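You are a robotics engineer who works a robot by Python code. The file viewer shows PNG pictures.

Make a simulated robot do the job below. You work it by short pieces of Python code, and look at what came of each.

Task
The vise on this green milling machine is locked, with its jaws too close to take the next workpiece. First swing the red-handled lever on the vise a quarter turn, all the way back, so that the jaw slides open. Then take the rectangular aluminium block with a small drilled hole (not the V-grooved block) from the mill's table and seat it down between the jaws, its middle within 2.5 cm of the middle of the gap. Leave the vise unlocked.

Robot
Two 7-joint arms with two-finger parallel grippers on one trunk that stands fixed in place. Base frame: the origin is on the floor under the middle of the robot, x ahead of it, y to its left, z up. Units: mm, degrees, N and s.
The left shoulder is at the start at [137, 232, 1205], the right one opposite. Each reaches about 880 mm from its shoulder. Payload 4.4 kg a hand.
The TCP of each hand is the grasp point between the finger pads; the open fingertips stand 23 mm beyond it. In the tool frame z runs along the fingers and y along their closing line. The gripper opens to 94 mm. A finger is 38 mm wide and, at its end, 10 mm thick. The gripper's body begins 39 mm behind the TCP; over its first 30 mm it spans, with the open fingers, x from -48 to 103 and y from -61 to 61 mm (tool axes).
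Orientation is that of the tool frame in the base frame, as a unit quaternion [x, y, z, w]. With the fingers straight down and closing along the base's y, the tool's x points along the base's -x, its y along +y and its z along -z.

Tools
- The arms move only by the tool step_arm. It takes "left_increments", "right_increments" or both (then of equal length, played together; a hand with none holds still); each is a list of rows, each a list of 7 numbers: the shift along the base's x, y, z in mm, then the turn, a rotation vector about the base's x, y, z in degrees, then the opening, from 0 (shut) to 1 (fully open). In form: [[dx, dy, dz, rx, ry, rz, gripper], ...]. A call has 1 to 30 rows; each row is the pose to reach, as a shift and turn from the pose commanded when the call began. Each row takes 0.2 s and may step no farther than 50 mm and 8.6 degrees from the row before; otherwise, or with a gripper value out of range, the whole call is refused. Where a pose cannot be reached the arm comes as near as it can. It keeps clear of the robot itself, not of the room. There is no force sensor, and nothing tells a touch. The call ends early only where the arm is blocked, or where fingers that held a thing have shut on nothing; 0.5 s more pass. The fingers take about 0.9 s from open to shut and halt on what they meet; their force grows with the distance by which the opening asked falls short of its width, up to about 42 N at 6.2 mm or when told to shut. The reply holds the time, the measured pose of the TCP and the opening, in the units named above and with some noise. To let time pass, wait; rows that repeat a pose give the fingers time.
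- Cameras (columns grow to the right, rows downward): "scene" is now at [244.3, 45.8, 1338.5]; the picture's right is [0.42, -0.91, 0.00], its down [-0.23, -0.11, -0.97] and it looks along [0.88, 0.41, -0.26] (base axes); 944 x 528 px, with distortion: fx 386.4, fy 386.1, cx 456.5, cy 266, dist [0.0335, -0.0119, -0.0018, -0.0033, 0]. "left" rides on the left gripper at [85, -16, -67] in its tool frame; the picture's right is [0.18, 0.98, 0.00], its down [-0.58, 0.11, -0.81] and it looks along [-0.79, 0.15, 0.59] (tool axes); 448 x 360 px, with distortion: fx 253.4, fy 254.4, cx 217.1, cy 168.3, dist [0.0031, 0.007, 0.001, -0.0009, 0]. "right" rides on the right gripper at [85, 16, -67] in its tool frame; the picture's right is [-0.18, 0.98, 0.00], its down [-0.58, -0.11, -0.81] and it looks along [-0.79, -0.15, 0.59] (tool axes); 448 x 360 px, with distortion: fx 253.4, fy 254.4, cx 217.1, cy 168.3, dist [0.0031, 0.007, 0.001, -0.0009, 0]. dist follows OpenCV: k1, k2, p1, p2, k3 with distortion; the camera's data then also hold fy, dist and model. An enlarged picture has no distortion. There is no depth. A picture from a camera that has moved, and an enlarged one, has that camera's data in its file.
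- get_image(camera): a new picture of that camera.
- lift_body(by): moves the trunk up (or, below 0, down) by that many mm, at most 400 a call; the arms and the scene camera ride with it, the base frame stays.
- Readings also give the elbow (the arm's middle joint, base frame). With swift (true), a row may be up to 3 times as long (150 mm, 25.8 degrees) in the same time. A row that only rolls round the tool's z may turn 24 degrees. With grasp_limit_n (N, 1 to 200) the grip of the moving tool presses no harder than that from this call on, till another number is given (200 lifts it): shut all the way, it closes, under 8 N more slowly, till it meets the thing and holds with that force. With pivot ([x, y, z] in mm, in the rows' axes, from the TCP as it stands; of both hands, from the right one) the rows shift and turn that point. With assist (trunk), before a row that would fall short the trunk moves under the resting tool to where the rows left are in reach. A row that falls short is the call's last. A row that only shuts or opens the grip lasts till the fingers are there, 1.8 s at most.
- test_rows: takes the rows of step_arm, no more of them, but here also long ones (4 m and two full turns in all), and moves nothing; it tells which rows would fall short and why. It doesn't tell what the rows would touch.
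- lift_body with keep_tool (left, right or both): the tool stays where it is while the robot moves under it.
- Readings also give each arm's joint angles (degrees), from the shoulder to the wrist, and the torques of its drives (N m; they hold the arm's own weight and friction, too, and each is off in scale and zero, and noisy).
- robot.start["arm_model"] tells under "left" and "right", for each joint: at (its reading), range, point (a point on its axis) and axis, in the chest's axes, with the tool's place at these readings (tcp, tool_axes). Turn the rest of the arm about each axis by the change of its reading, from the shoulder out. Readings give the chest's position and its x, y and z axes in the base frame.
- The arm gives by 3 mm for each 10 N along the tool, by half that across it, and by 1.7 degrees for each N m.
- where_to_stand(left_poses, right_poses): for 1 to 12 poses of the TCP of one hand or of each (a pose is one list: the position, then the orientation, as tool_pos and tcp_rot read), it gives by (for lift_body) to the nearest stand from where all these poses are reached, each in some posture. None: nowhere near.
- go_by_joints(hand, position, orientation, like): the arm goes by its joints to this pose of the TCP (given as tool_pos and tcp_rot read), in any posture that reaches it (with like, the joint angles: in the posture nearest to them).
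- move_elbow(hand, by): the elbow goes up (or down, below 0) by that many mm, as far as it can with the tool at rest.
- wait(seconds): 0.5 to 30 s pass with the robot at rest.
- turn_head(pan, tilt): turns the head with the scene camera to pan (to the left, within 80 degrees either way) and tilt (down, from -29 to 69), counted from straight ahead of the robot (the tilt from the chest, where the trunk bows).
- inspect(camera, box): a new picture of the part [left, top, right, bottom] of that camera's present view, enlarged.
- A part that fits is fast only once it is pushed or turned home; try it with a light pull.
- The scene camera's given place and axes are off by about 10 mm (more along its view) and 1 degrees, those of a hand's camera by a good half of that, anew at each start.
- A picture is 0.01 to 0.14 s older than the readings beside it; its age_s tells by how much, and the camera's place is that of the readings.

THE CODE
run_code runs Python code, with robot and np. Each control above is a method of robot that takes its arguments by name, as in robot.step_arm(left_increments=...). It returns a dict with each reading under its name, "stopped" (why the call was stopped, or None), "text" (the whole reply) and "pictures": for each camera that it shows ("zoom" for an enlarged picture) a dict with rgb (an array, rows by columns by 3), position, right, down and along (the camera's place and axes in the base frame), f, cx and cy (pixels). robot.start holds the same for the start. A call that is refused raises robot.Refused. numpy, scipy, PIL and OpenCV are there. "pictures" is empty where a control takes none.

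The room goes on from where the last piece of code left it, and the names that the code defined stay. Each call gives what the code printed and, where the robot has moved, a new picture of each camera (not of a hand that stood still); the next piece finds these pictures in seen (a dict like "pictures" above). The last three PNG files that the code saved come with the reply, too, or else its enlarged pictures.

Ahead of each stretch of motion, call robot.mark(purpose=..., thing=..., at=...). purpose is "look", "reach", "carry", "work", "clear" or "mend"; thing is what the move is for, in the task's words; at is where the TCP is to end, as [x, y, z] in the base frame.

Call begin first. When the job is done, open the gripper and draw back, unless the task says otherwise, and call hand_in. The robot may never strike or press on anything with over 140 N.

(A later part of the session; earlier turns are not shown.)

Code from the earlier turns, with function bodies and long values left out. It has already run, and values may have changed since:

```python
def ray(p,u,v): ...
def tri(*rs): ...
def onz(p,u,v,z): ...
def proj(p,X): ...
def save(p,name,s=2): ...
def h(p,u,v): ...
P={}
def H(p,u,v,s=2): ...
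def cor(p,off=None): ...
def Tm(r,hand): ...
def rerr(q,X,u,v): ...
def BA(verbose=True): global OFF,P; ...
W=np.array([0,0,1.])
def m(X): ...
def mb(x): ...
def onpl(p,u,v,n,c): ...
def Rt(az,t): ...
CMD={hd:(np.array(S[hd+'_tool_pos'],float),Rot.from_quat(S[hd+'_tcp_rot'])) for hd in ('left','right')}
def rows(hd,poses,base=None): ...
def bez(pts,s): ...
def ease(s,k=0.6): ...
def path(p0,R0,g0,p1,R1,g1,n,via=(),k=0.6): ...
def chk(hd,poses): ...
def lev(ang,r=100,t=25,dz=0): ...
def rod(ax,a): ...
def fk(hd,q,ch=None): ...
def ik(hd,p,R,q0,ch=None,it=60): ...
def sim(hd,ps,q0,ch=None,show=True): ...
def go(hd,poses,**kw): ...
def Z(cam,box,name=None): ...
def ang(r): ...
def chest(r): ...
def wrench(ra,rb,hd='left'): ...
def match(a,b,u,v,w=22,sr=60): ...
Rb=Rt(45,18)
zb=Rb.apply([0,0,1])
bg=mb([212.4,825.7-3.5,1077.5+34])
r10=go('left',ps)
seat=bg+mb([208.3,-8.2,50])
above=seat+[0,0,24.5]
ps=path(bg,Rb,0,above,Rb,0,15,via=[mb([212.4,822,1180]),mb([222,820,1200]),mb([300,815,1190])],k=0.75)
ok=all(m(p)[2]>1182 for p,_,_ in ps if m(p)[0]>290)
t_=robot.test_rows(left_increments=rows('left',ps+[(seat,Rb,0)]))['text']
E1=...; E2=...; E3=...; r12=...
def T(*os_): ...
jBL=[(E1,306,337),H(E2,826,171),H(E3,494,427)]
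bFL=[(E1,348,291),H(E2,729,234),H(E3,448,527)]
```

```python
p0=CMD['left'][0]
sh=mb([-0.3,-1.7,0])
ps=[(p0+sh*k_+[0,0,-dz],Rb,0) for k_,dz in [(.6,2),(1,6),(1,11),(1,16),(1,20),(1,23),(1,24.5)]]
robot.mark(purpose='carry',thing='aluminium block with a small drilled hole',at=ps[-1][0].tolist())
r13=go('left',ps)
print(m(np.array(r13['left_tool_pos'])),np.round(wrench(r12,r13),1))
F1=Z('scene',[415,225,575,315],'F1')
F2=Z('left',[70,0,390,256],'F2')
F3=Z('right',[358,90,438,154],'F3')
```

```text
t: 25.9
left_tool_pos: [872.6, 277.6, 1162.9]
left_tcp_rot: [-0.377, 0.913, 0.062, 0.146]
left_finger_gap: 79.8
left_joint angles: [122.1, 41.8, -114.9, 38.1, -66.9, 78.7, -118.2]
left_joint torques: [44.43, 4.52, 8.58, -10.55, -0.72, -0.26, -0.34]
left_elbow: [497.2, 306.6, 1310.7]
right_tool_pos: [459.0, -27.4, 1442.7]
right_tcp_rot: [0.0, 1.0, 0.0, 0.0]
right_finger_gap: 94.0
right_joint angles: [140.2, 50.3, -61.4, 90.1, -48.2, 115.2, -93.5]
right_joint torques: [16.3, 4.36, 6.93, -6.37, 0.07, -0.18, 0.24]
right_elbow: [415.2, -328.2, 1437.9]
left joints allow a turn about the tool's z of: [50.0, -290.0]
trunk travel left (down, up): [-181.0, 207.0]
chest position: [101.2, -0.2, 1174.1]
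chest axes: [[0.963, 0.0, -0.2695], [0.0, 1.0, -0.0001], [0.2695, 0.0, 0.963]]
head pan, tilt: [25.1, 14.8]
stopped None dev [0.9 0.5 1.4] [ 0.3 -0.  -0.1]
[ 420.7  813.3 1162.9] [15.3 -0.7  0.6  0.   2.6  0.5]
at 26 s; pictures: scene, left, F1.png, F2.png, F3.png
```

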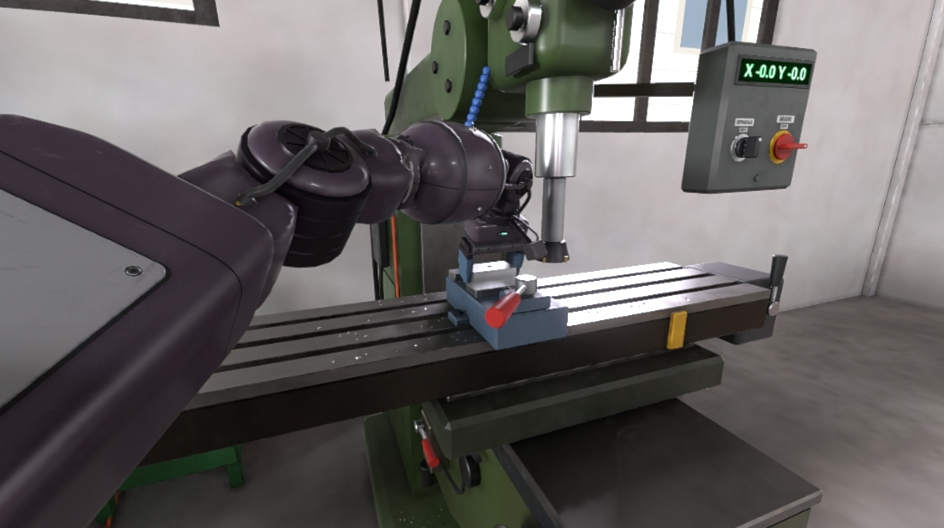

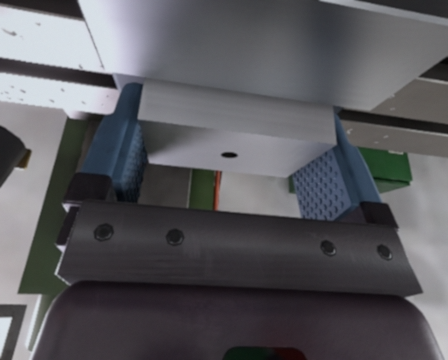

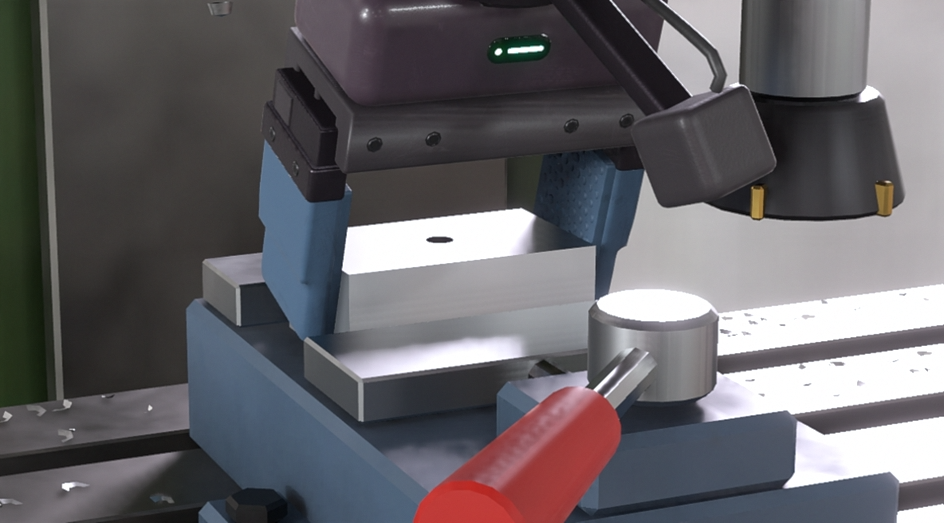

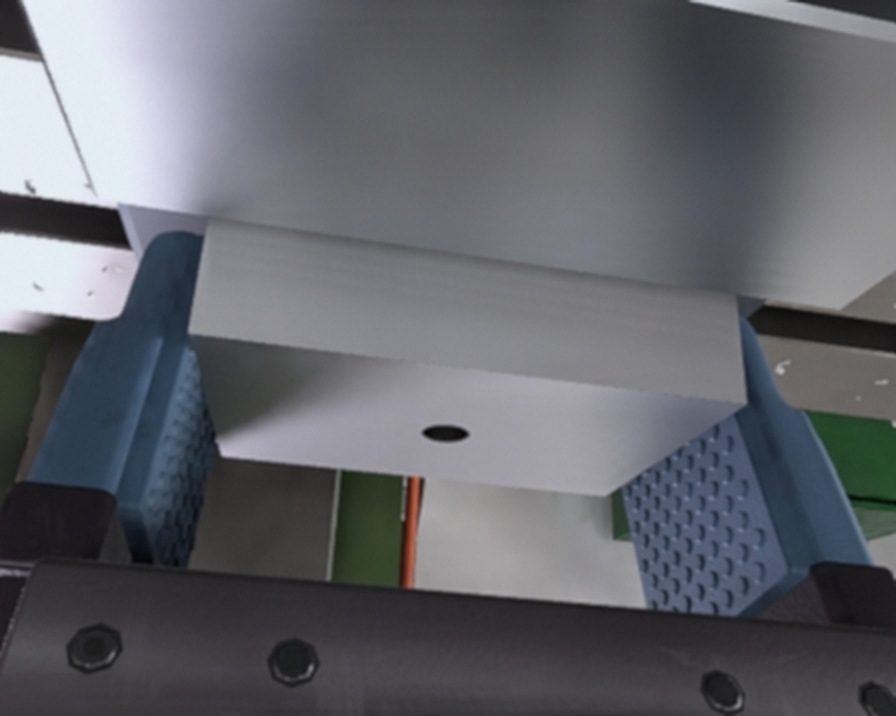

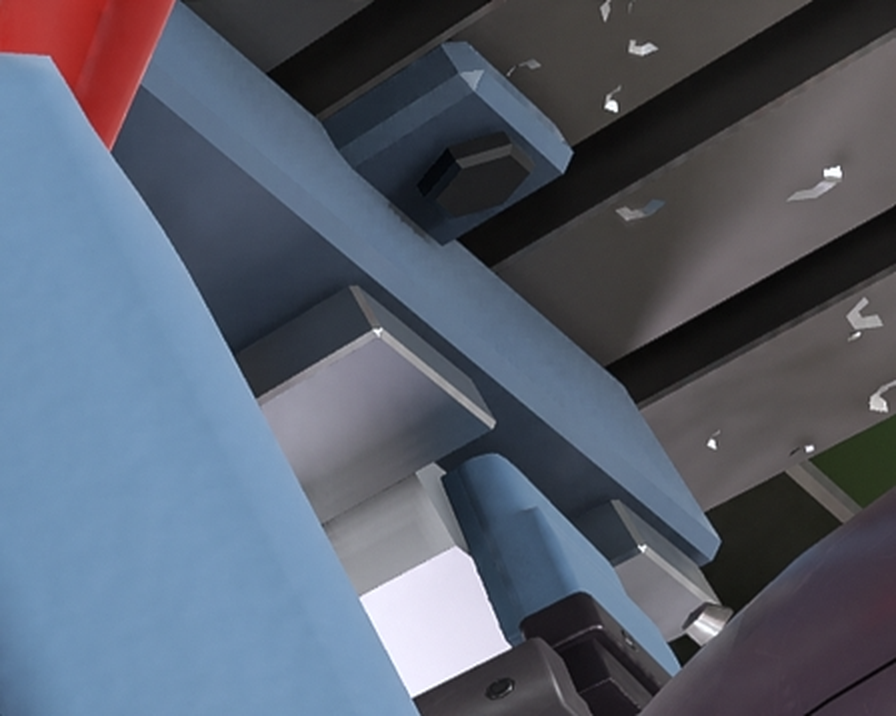

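```python
p0=CMD['left'][0]
r14=go('left',[(p0+[0,0,-1.5],Rb,0),(p0+[0,0,-3],Rb,0)])
print(m(np.array(r14['left_tool_pos'])),np.round(wrench(r13,r14),1))
G1=Z('scene',[415,225,575,315],'G1')
G2=Z('left',[70,0,390,256],'G2')
print([(nm,(match(F1,G1,u,v,sr=25)[0]-[u,v]).round(2).tolist()) for nm,u,v in (('hole',440,239),('fj',237,286),('mj',360,379),('hub',620,305))])
```

```text
t: 26.5
left_tool_pos: [872.5, 277.7, 1162.8]
left_tcp_rot: [-0.377, 0.913, 0.062, 0.146]
left_finger_gap: 79.8
left_joint angles: [122.0, 41.7, -114.8, 37.9, -66.9, 78.8, -118.3]
left_joint torques: [37.6, 3.49, 7.45, -8.12, -0.16, -0.06, -0.34]
left_elbow: [496.2, 307.1, 1311.1]
right_tool_pos: [458.9, -27.6, 1442.5]
right_tcp_rot: [0.0, 1.0, 0.001, 0.0]
right_finger_gap: 94.0
right_joint angles: [140.1, 50.3, -61.4, 90.1, -48.2, 115.2, -93.5]
right_joint torques: [16.16, 4.11, 7.25, -6.06, 0.08, -0.24, 0.24]
right_elbow: [415.2, -328.2, 1437.9]
left joints allow a turn about the tool's z of: [50.0, -290.0]
trunk travel left (down, up): [-181.0, 207.0]
chest position: [100.9, -0.3, 1174.3]
chest axes: [[0.9632, 0.0, -0.2688], [0.0, 1.0, 0.0001], [0.2688, -0.0001, 0.9632]]
head pan, tilt: [25.1, 14.8]
stopped None dev [0.8 0.6 4.3] [ 0.3 -0.  -0.1]
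[ 420.6  813.3 1162.8] [ -4.6   0.6 -10.   -0.2  -0.7  -0.2]
[('hole', [0.07, 1.46]), ('fj', [0.46, 1.15]), ('mj', [0.35, 1.02]), ('hub', [0.09, 1.23])]
at 27 s; pictures: scene, G1.png, G2.png
```

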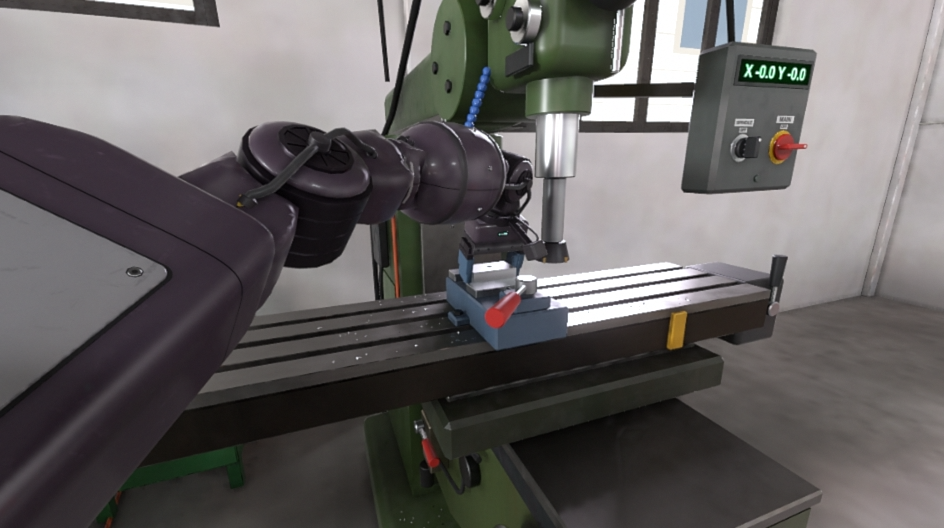

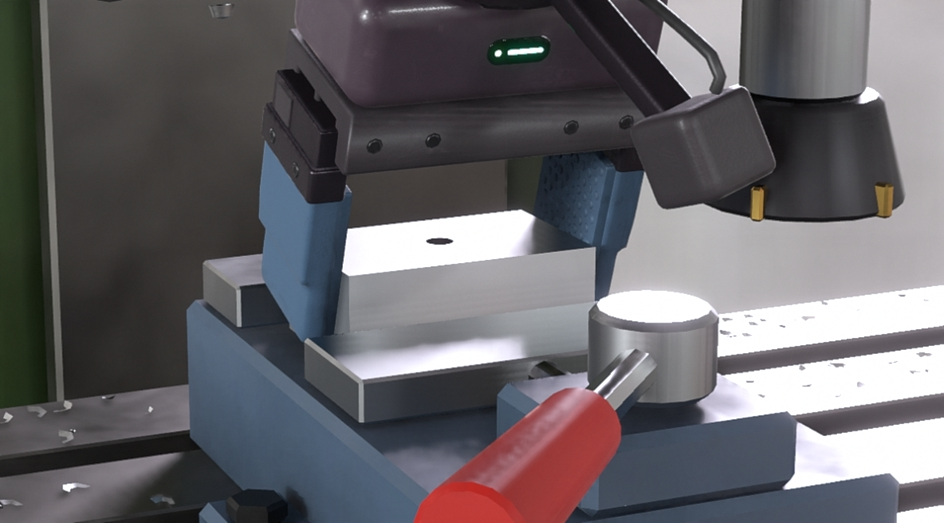

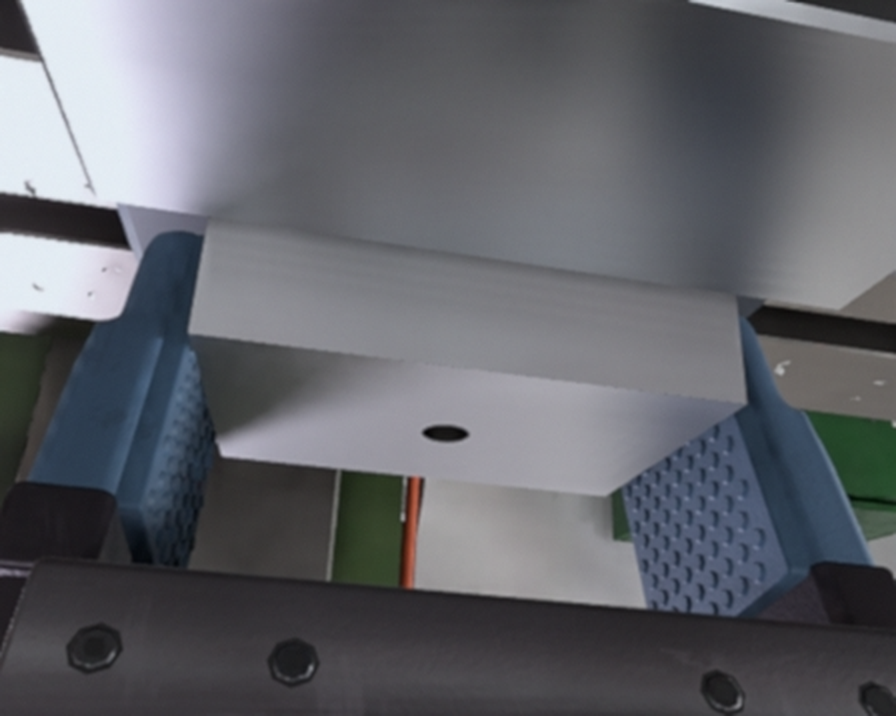

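```python
ps0=CMD['left'][0]+[0,0,4]
up=ps0-42*zb
end=mb([300,680,1270])
ret=[(ps0-d_*zb,Rb,1) for d_ in (6,22,42)]+path(up,Rb,1,end,Rb,1,8,via=[up-30*zb+mb([0,-25,0]),end+mb([15,15,-3])],k=0.0)
print([m(p).round(0).tolist() for p,_,_ in ret],chk('left',[(ps0,Rb,1)]+ret))
t_=robot.test_rows(left_increments=rows('left',[(ps0,Rb,1)]+ret))['text'];print(t_)
if 'every row' in t_:
    robot.mark(purpose='clear',thing='aluminium block with a small drilled hole',at=end.tolist())
    r15=go('left',[(ps0,Rb,1),(ps0,Rb,1)])
    if r15['left_finger_gap']>88 and not r15['stopped']:
        r16=go('left',ret)
        H1=Z('scene',[425,245,585,335],'H1')
        H2=Z('left',[0,0,240,192],'H2')
        H3=Z('scene',[420,30,840,265],'H3')
```

```text
[[420.0, 810.0, 1168.0], [420.0, 806.0, 1183.0], [420.0, 799.0, 1202.0], [416.0, 785.0, 1213.0], [404.0, 768.0, 1225.0], [386.0, 750.0, 1236.0], [366.0, 732.0, 1246.0], [345.0, 715.0, 1255.0], [325.0, 700.0, 1262.0], [309.0, 688.0, 1267.0], [300.0, 680.0, 1270.0]] (np.float64(29.1), 0)
every row is in reach
t: 27.3
left_tool_pos: [871.4, 276.8, 1163.7]
left_tcp_rot: [-0.377, 0.913, 0.061, 0.146]
left_finger_gap: 93.9
left_joint angles: [122.2, 41.8, -114.8, 37.9, -66.9, 78.9, -118.3]
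left_joint torques: [42.05, 4.0, 7.88, -9.71, -0.59, -0.38, -0.32]
left_elbow: [494.5, 304.8, 1309.7]
right_tool_pos: [457.5, -26.7, 1444.6]
right_tcp_rot: [0.0, 1.0, 0.001, 0.001]
right_finger_gap: 94.0
right_joint angles: [140.2, 50.3, -61.4, 90.1, -48.2, 115.2, -93.5]
right_joint torques: [15.9, 3.8, 6.84, -6.21, 0.06, -0.17, 0.22]
right_elbow: [415.2, -328.2, 1437.9]
left joints allow a turn about the tool's z of: [50.0, -290.0]
trunk travel left (down, up): [-181.0, 207.0]
chest position: [100.9, -0.2, 1174.1]
chest axes: [[0.9631, 0.0, -0.2693], [0.0, 1.0, 0.0], [0.2693, 0.0, 0.9631]]
head pan, tilt: [25.1, 14.8]
stopped None dev [-0.3 -0.3  1.2] [ 0.2 -0.1 -0.1]
t: 30.0
left_tool_pos: [694.1, 270.5, 1268.6]
left_tcp_rot: [-0.377, 0.913, 0.06, 0.145]
left_finger_gap: 93.9
left_joint angles: [146.6, 66.7, -118.8, 87.9, -69.4, 83.6, -95.8]
left_joint torques: [30.05, -2.09, 12.76, -9.53, -0.54, -0.18, -0.33]
left_elbow: [371.1, 424.7, 1430.4]
right_tool_pos: [459.8, -27.9, 1442.5]
right_tcp_rot: [0.0, 1.0, 0.0, 0.0]
right_finger_gap: 94.0
right_joint angles: [140.0, 50.3, -61.4, 90.1, -48.2, 115.2, -93.5]
right_joint torques: [17.47, 4.11, 7.19, -6.26, 0.19, -0.07, 0.33]
right_elbow: [415.2, -328.2, 1437.9]
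left joints allow a turn about the tool's z of: [80.0, -270.0]
trunk travel left (down, up): [-181.0, 207.0]
chest position: [101.2, -0.1, 1174.3]
chest axes: [[0.9632, 0.0, -0.2689], [0.0, 1.0, -0.0001], [0.2689, 0.0001, 0.9632]]
head pan, tilt: [25.1, 14.8]
stopped None dev [ 1.1  1.8 -1.4] [ 0.  -0.  -0.1]
at 30 s; pictures: scene, left, H1.png, H2.png, H3.png
```

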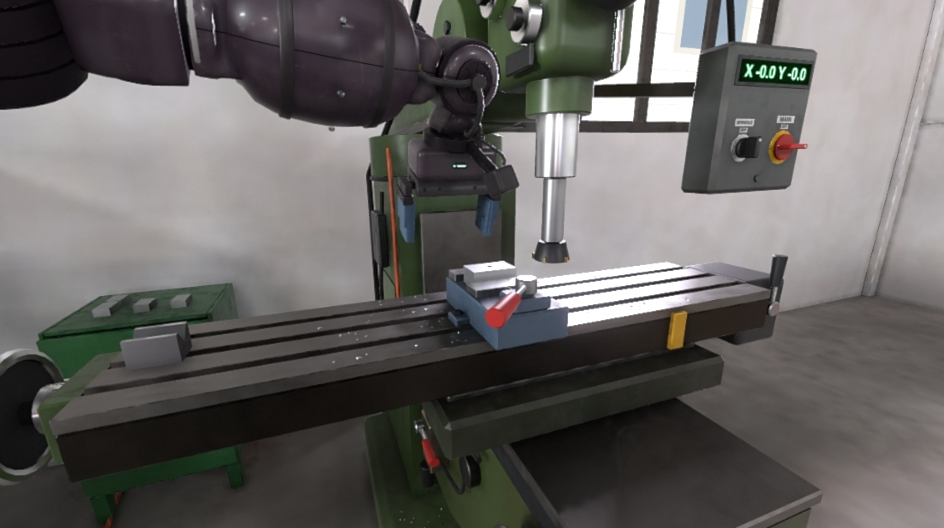

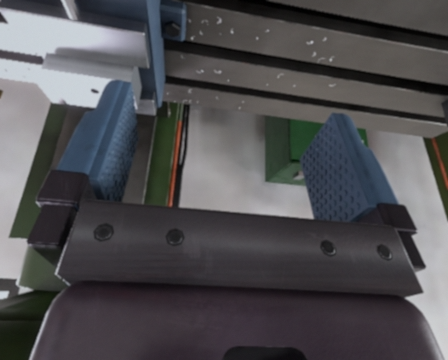

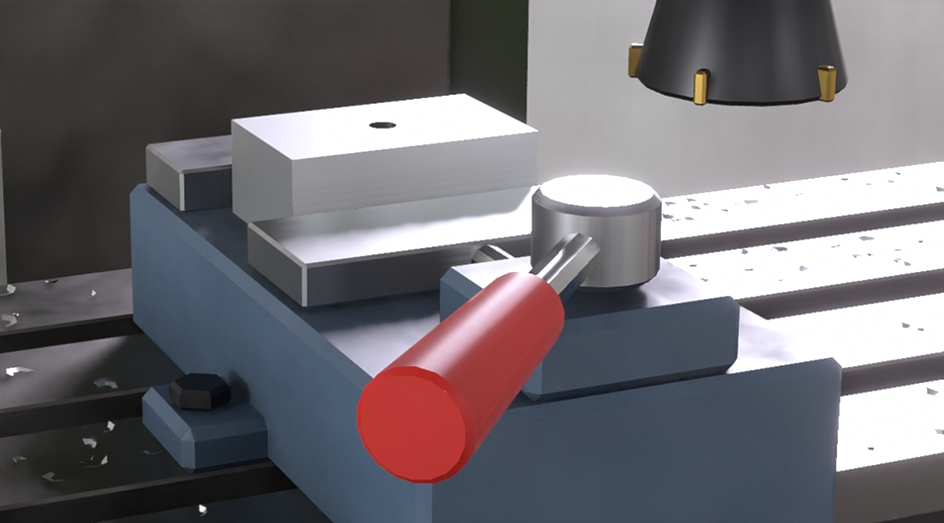

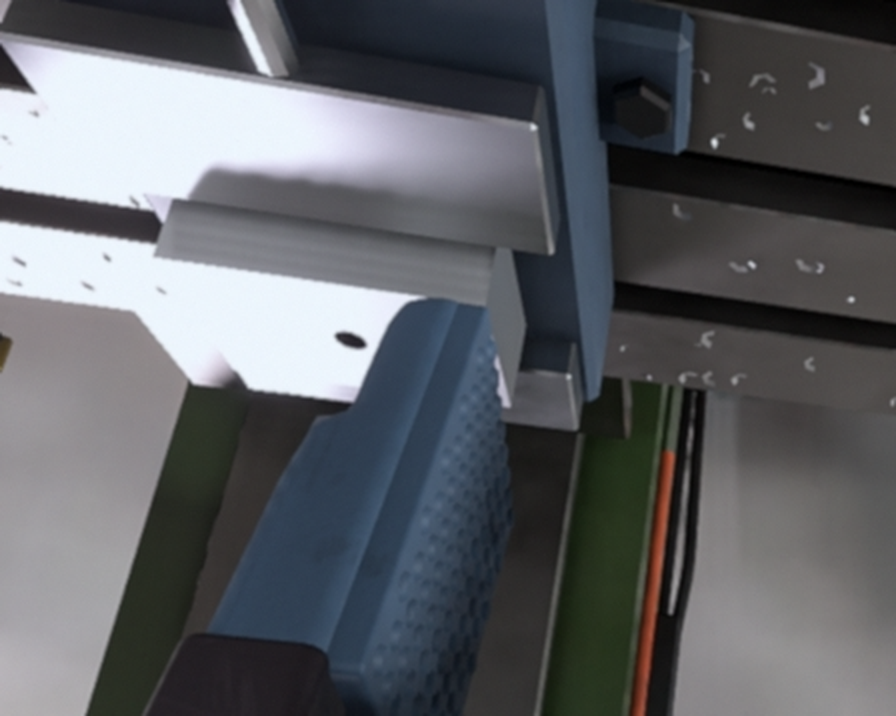

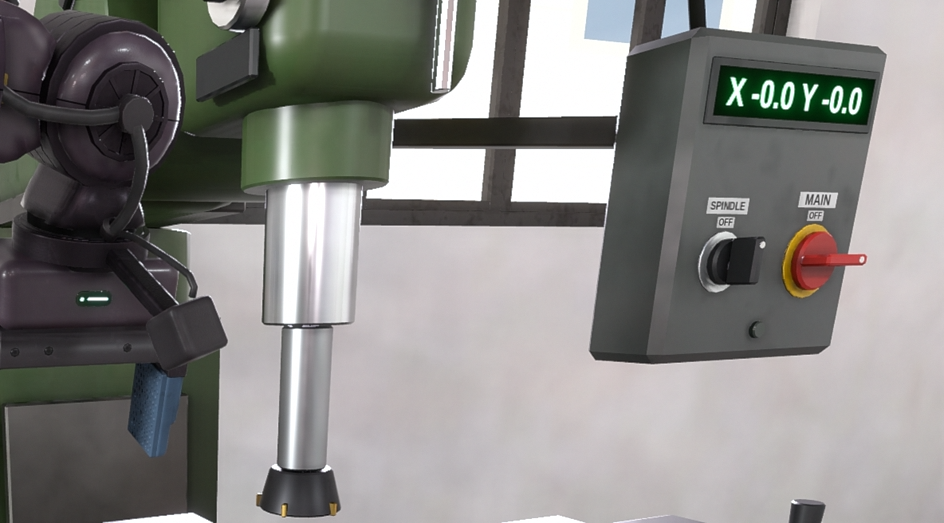

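```python
hc,e=T((H1,383,125),H(H2,351,340));print('block middle (top)',hc,e)
j1,e1=T((H1,249,223),H(H2,552,252));j2,e2=T((H1,181,172),H(H2,570,375));print(j1,e1,j2,e2)
mid=(j1+j2)/2+[54,0,0];print('gap middle',mid,'offset',hc-mid)
print('corners',T((H1,293,159),H(H2,486,305)),T((H1,538,130),H(H2,154,256)),T((H1,232,120),H(H2,510,407)),'bottom',T((H1,233,211),H(H2,527,326)))
d=onpl(H1,412,424,W,P['tip'][2])-P['hub'];print('lever turned',(-90.2-np.degrees(np.arctan2(d[1],d[0])))%360)
N2=Z('right',[368,200,448,264],'N2')
```

```text
block middle (top) [ 423.2  817.5 1155.6] [0.3, 0.3]
[ 367.   787.3 1139.9] [0.2, 0.2] [ 367.1  846.6 1139.4] [0.1, 0.1]
gap middle [ 421.   816.9 1139.6] offset [ 2.2  0.5 16. ]
corners (array([ 382.1,  790.8, 1156.5]), [0.0, 0.0]) (array([ 461.7,  789.4, 1156.8]), [0.4, 0.4]) (array([ 383.5,  844.2, 1155. ]), [0.0, 0.0]) bottom (array([ 382.3,  842. , 1126.1]), [0.2, 0.2])
lever turned 90.119676650781
at 30 s; pictures: N2.png
```

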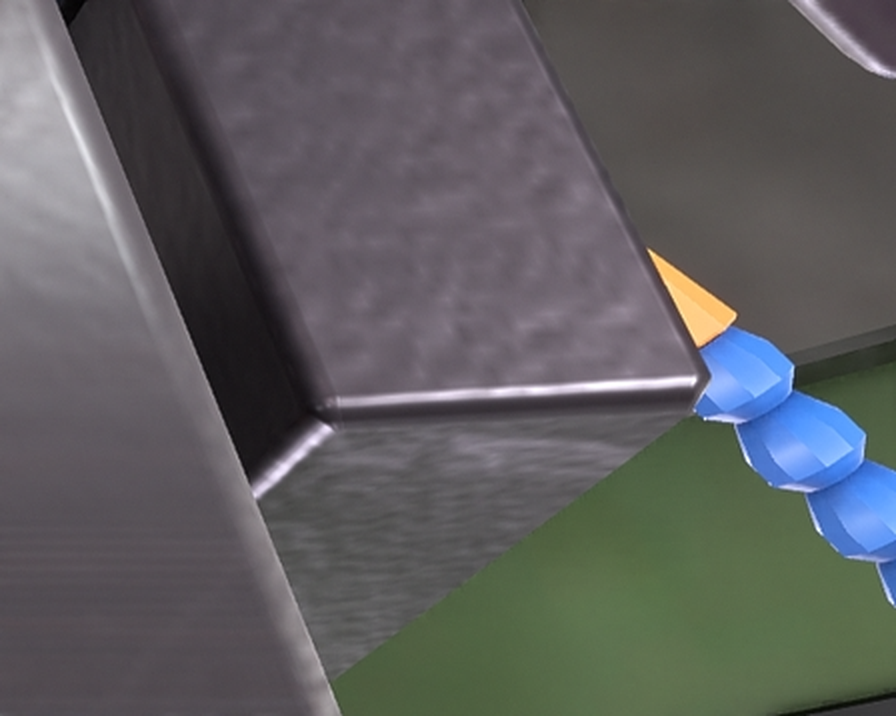

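Request:
hand_in()

```text
Handed in.
```

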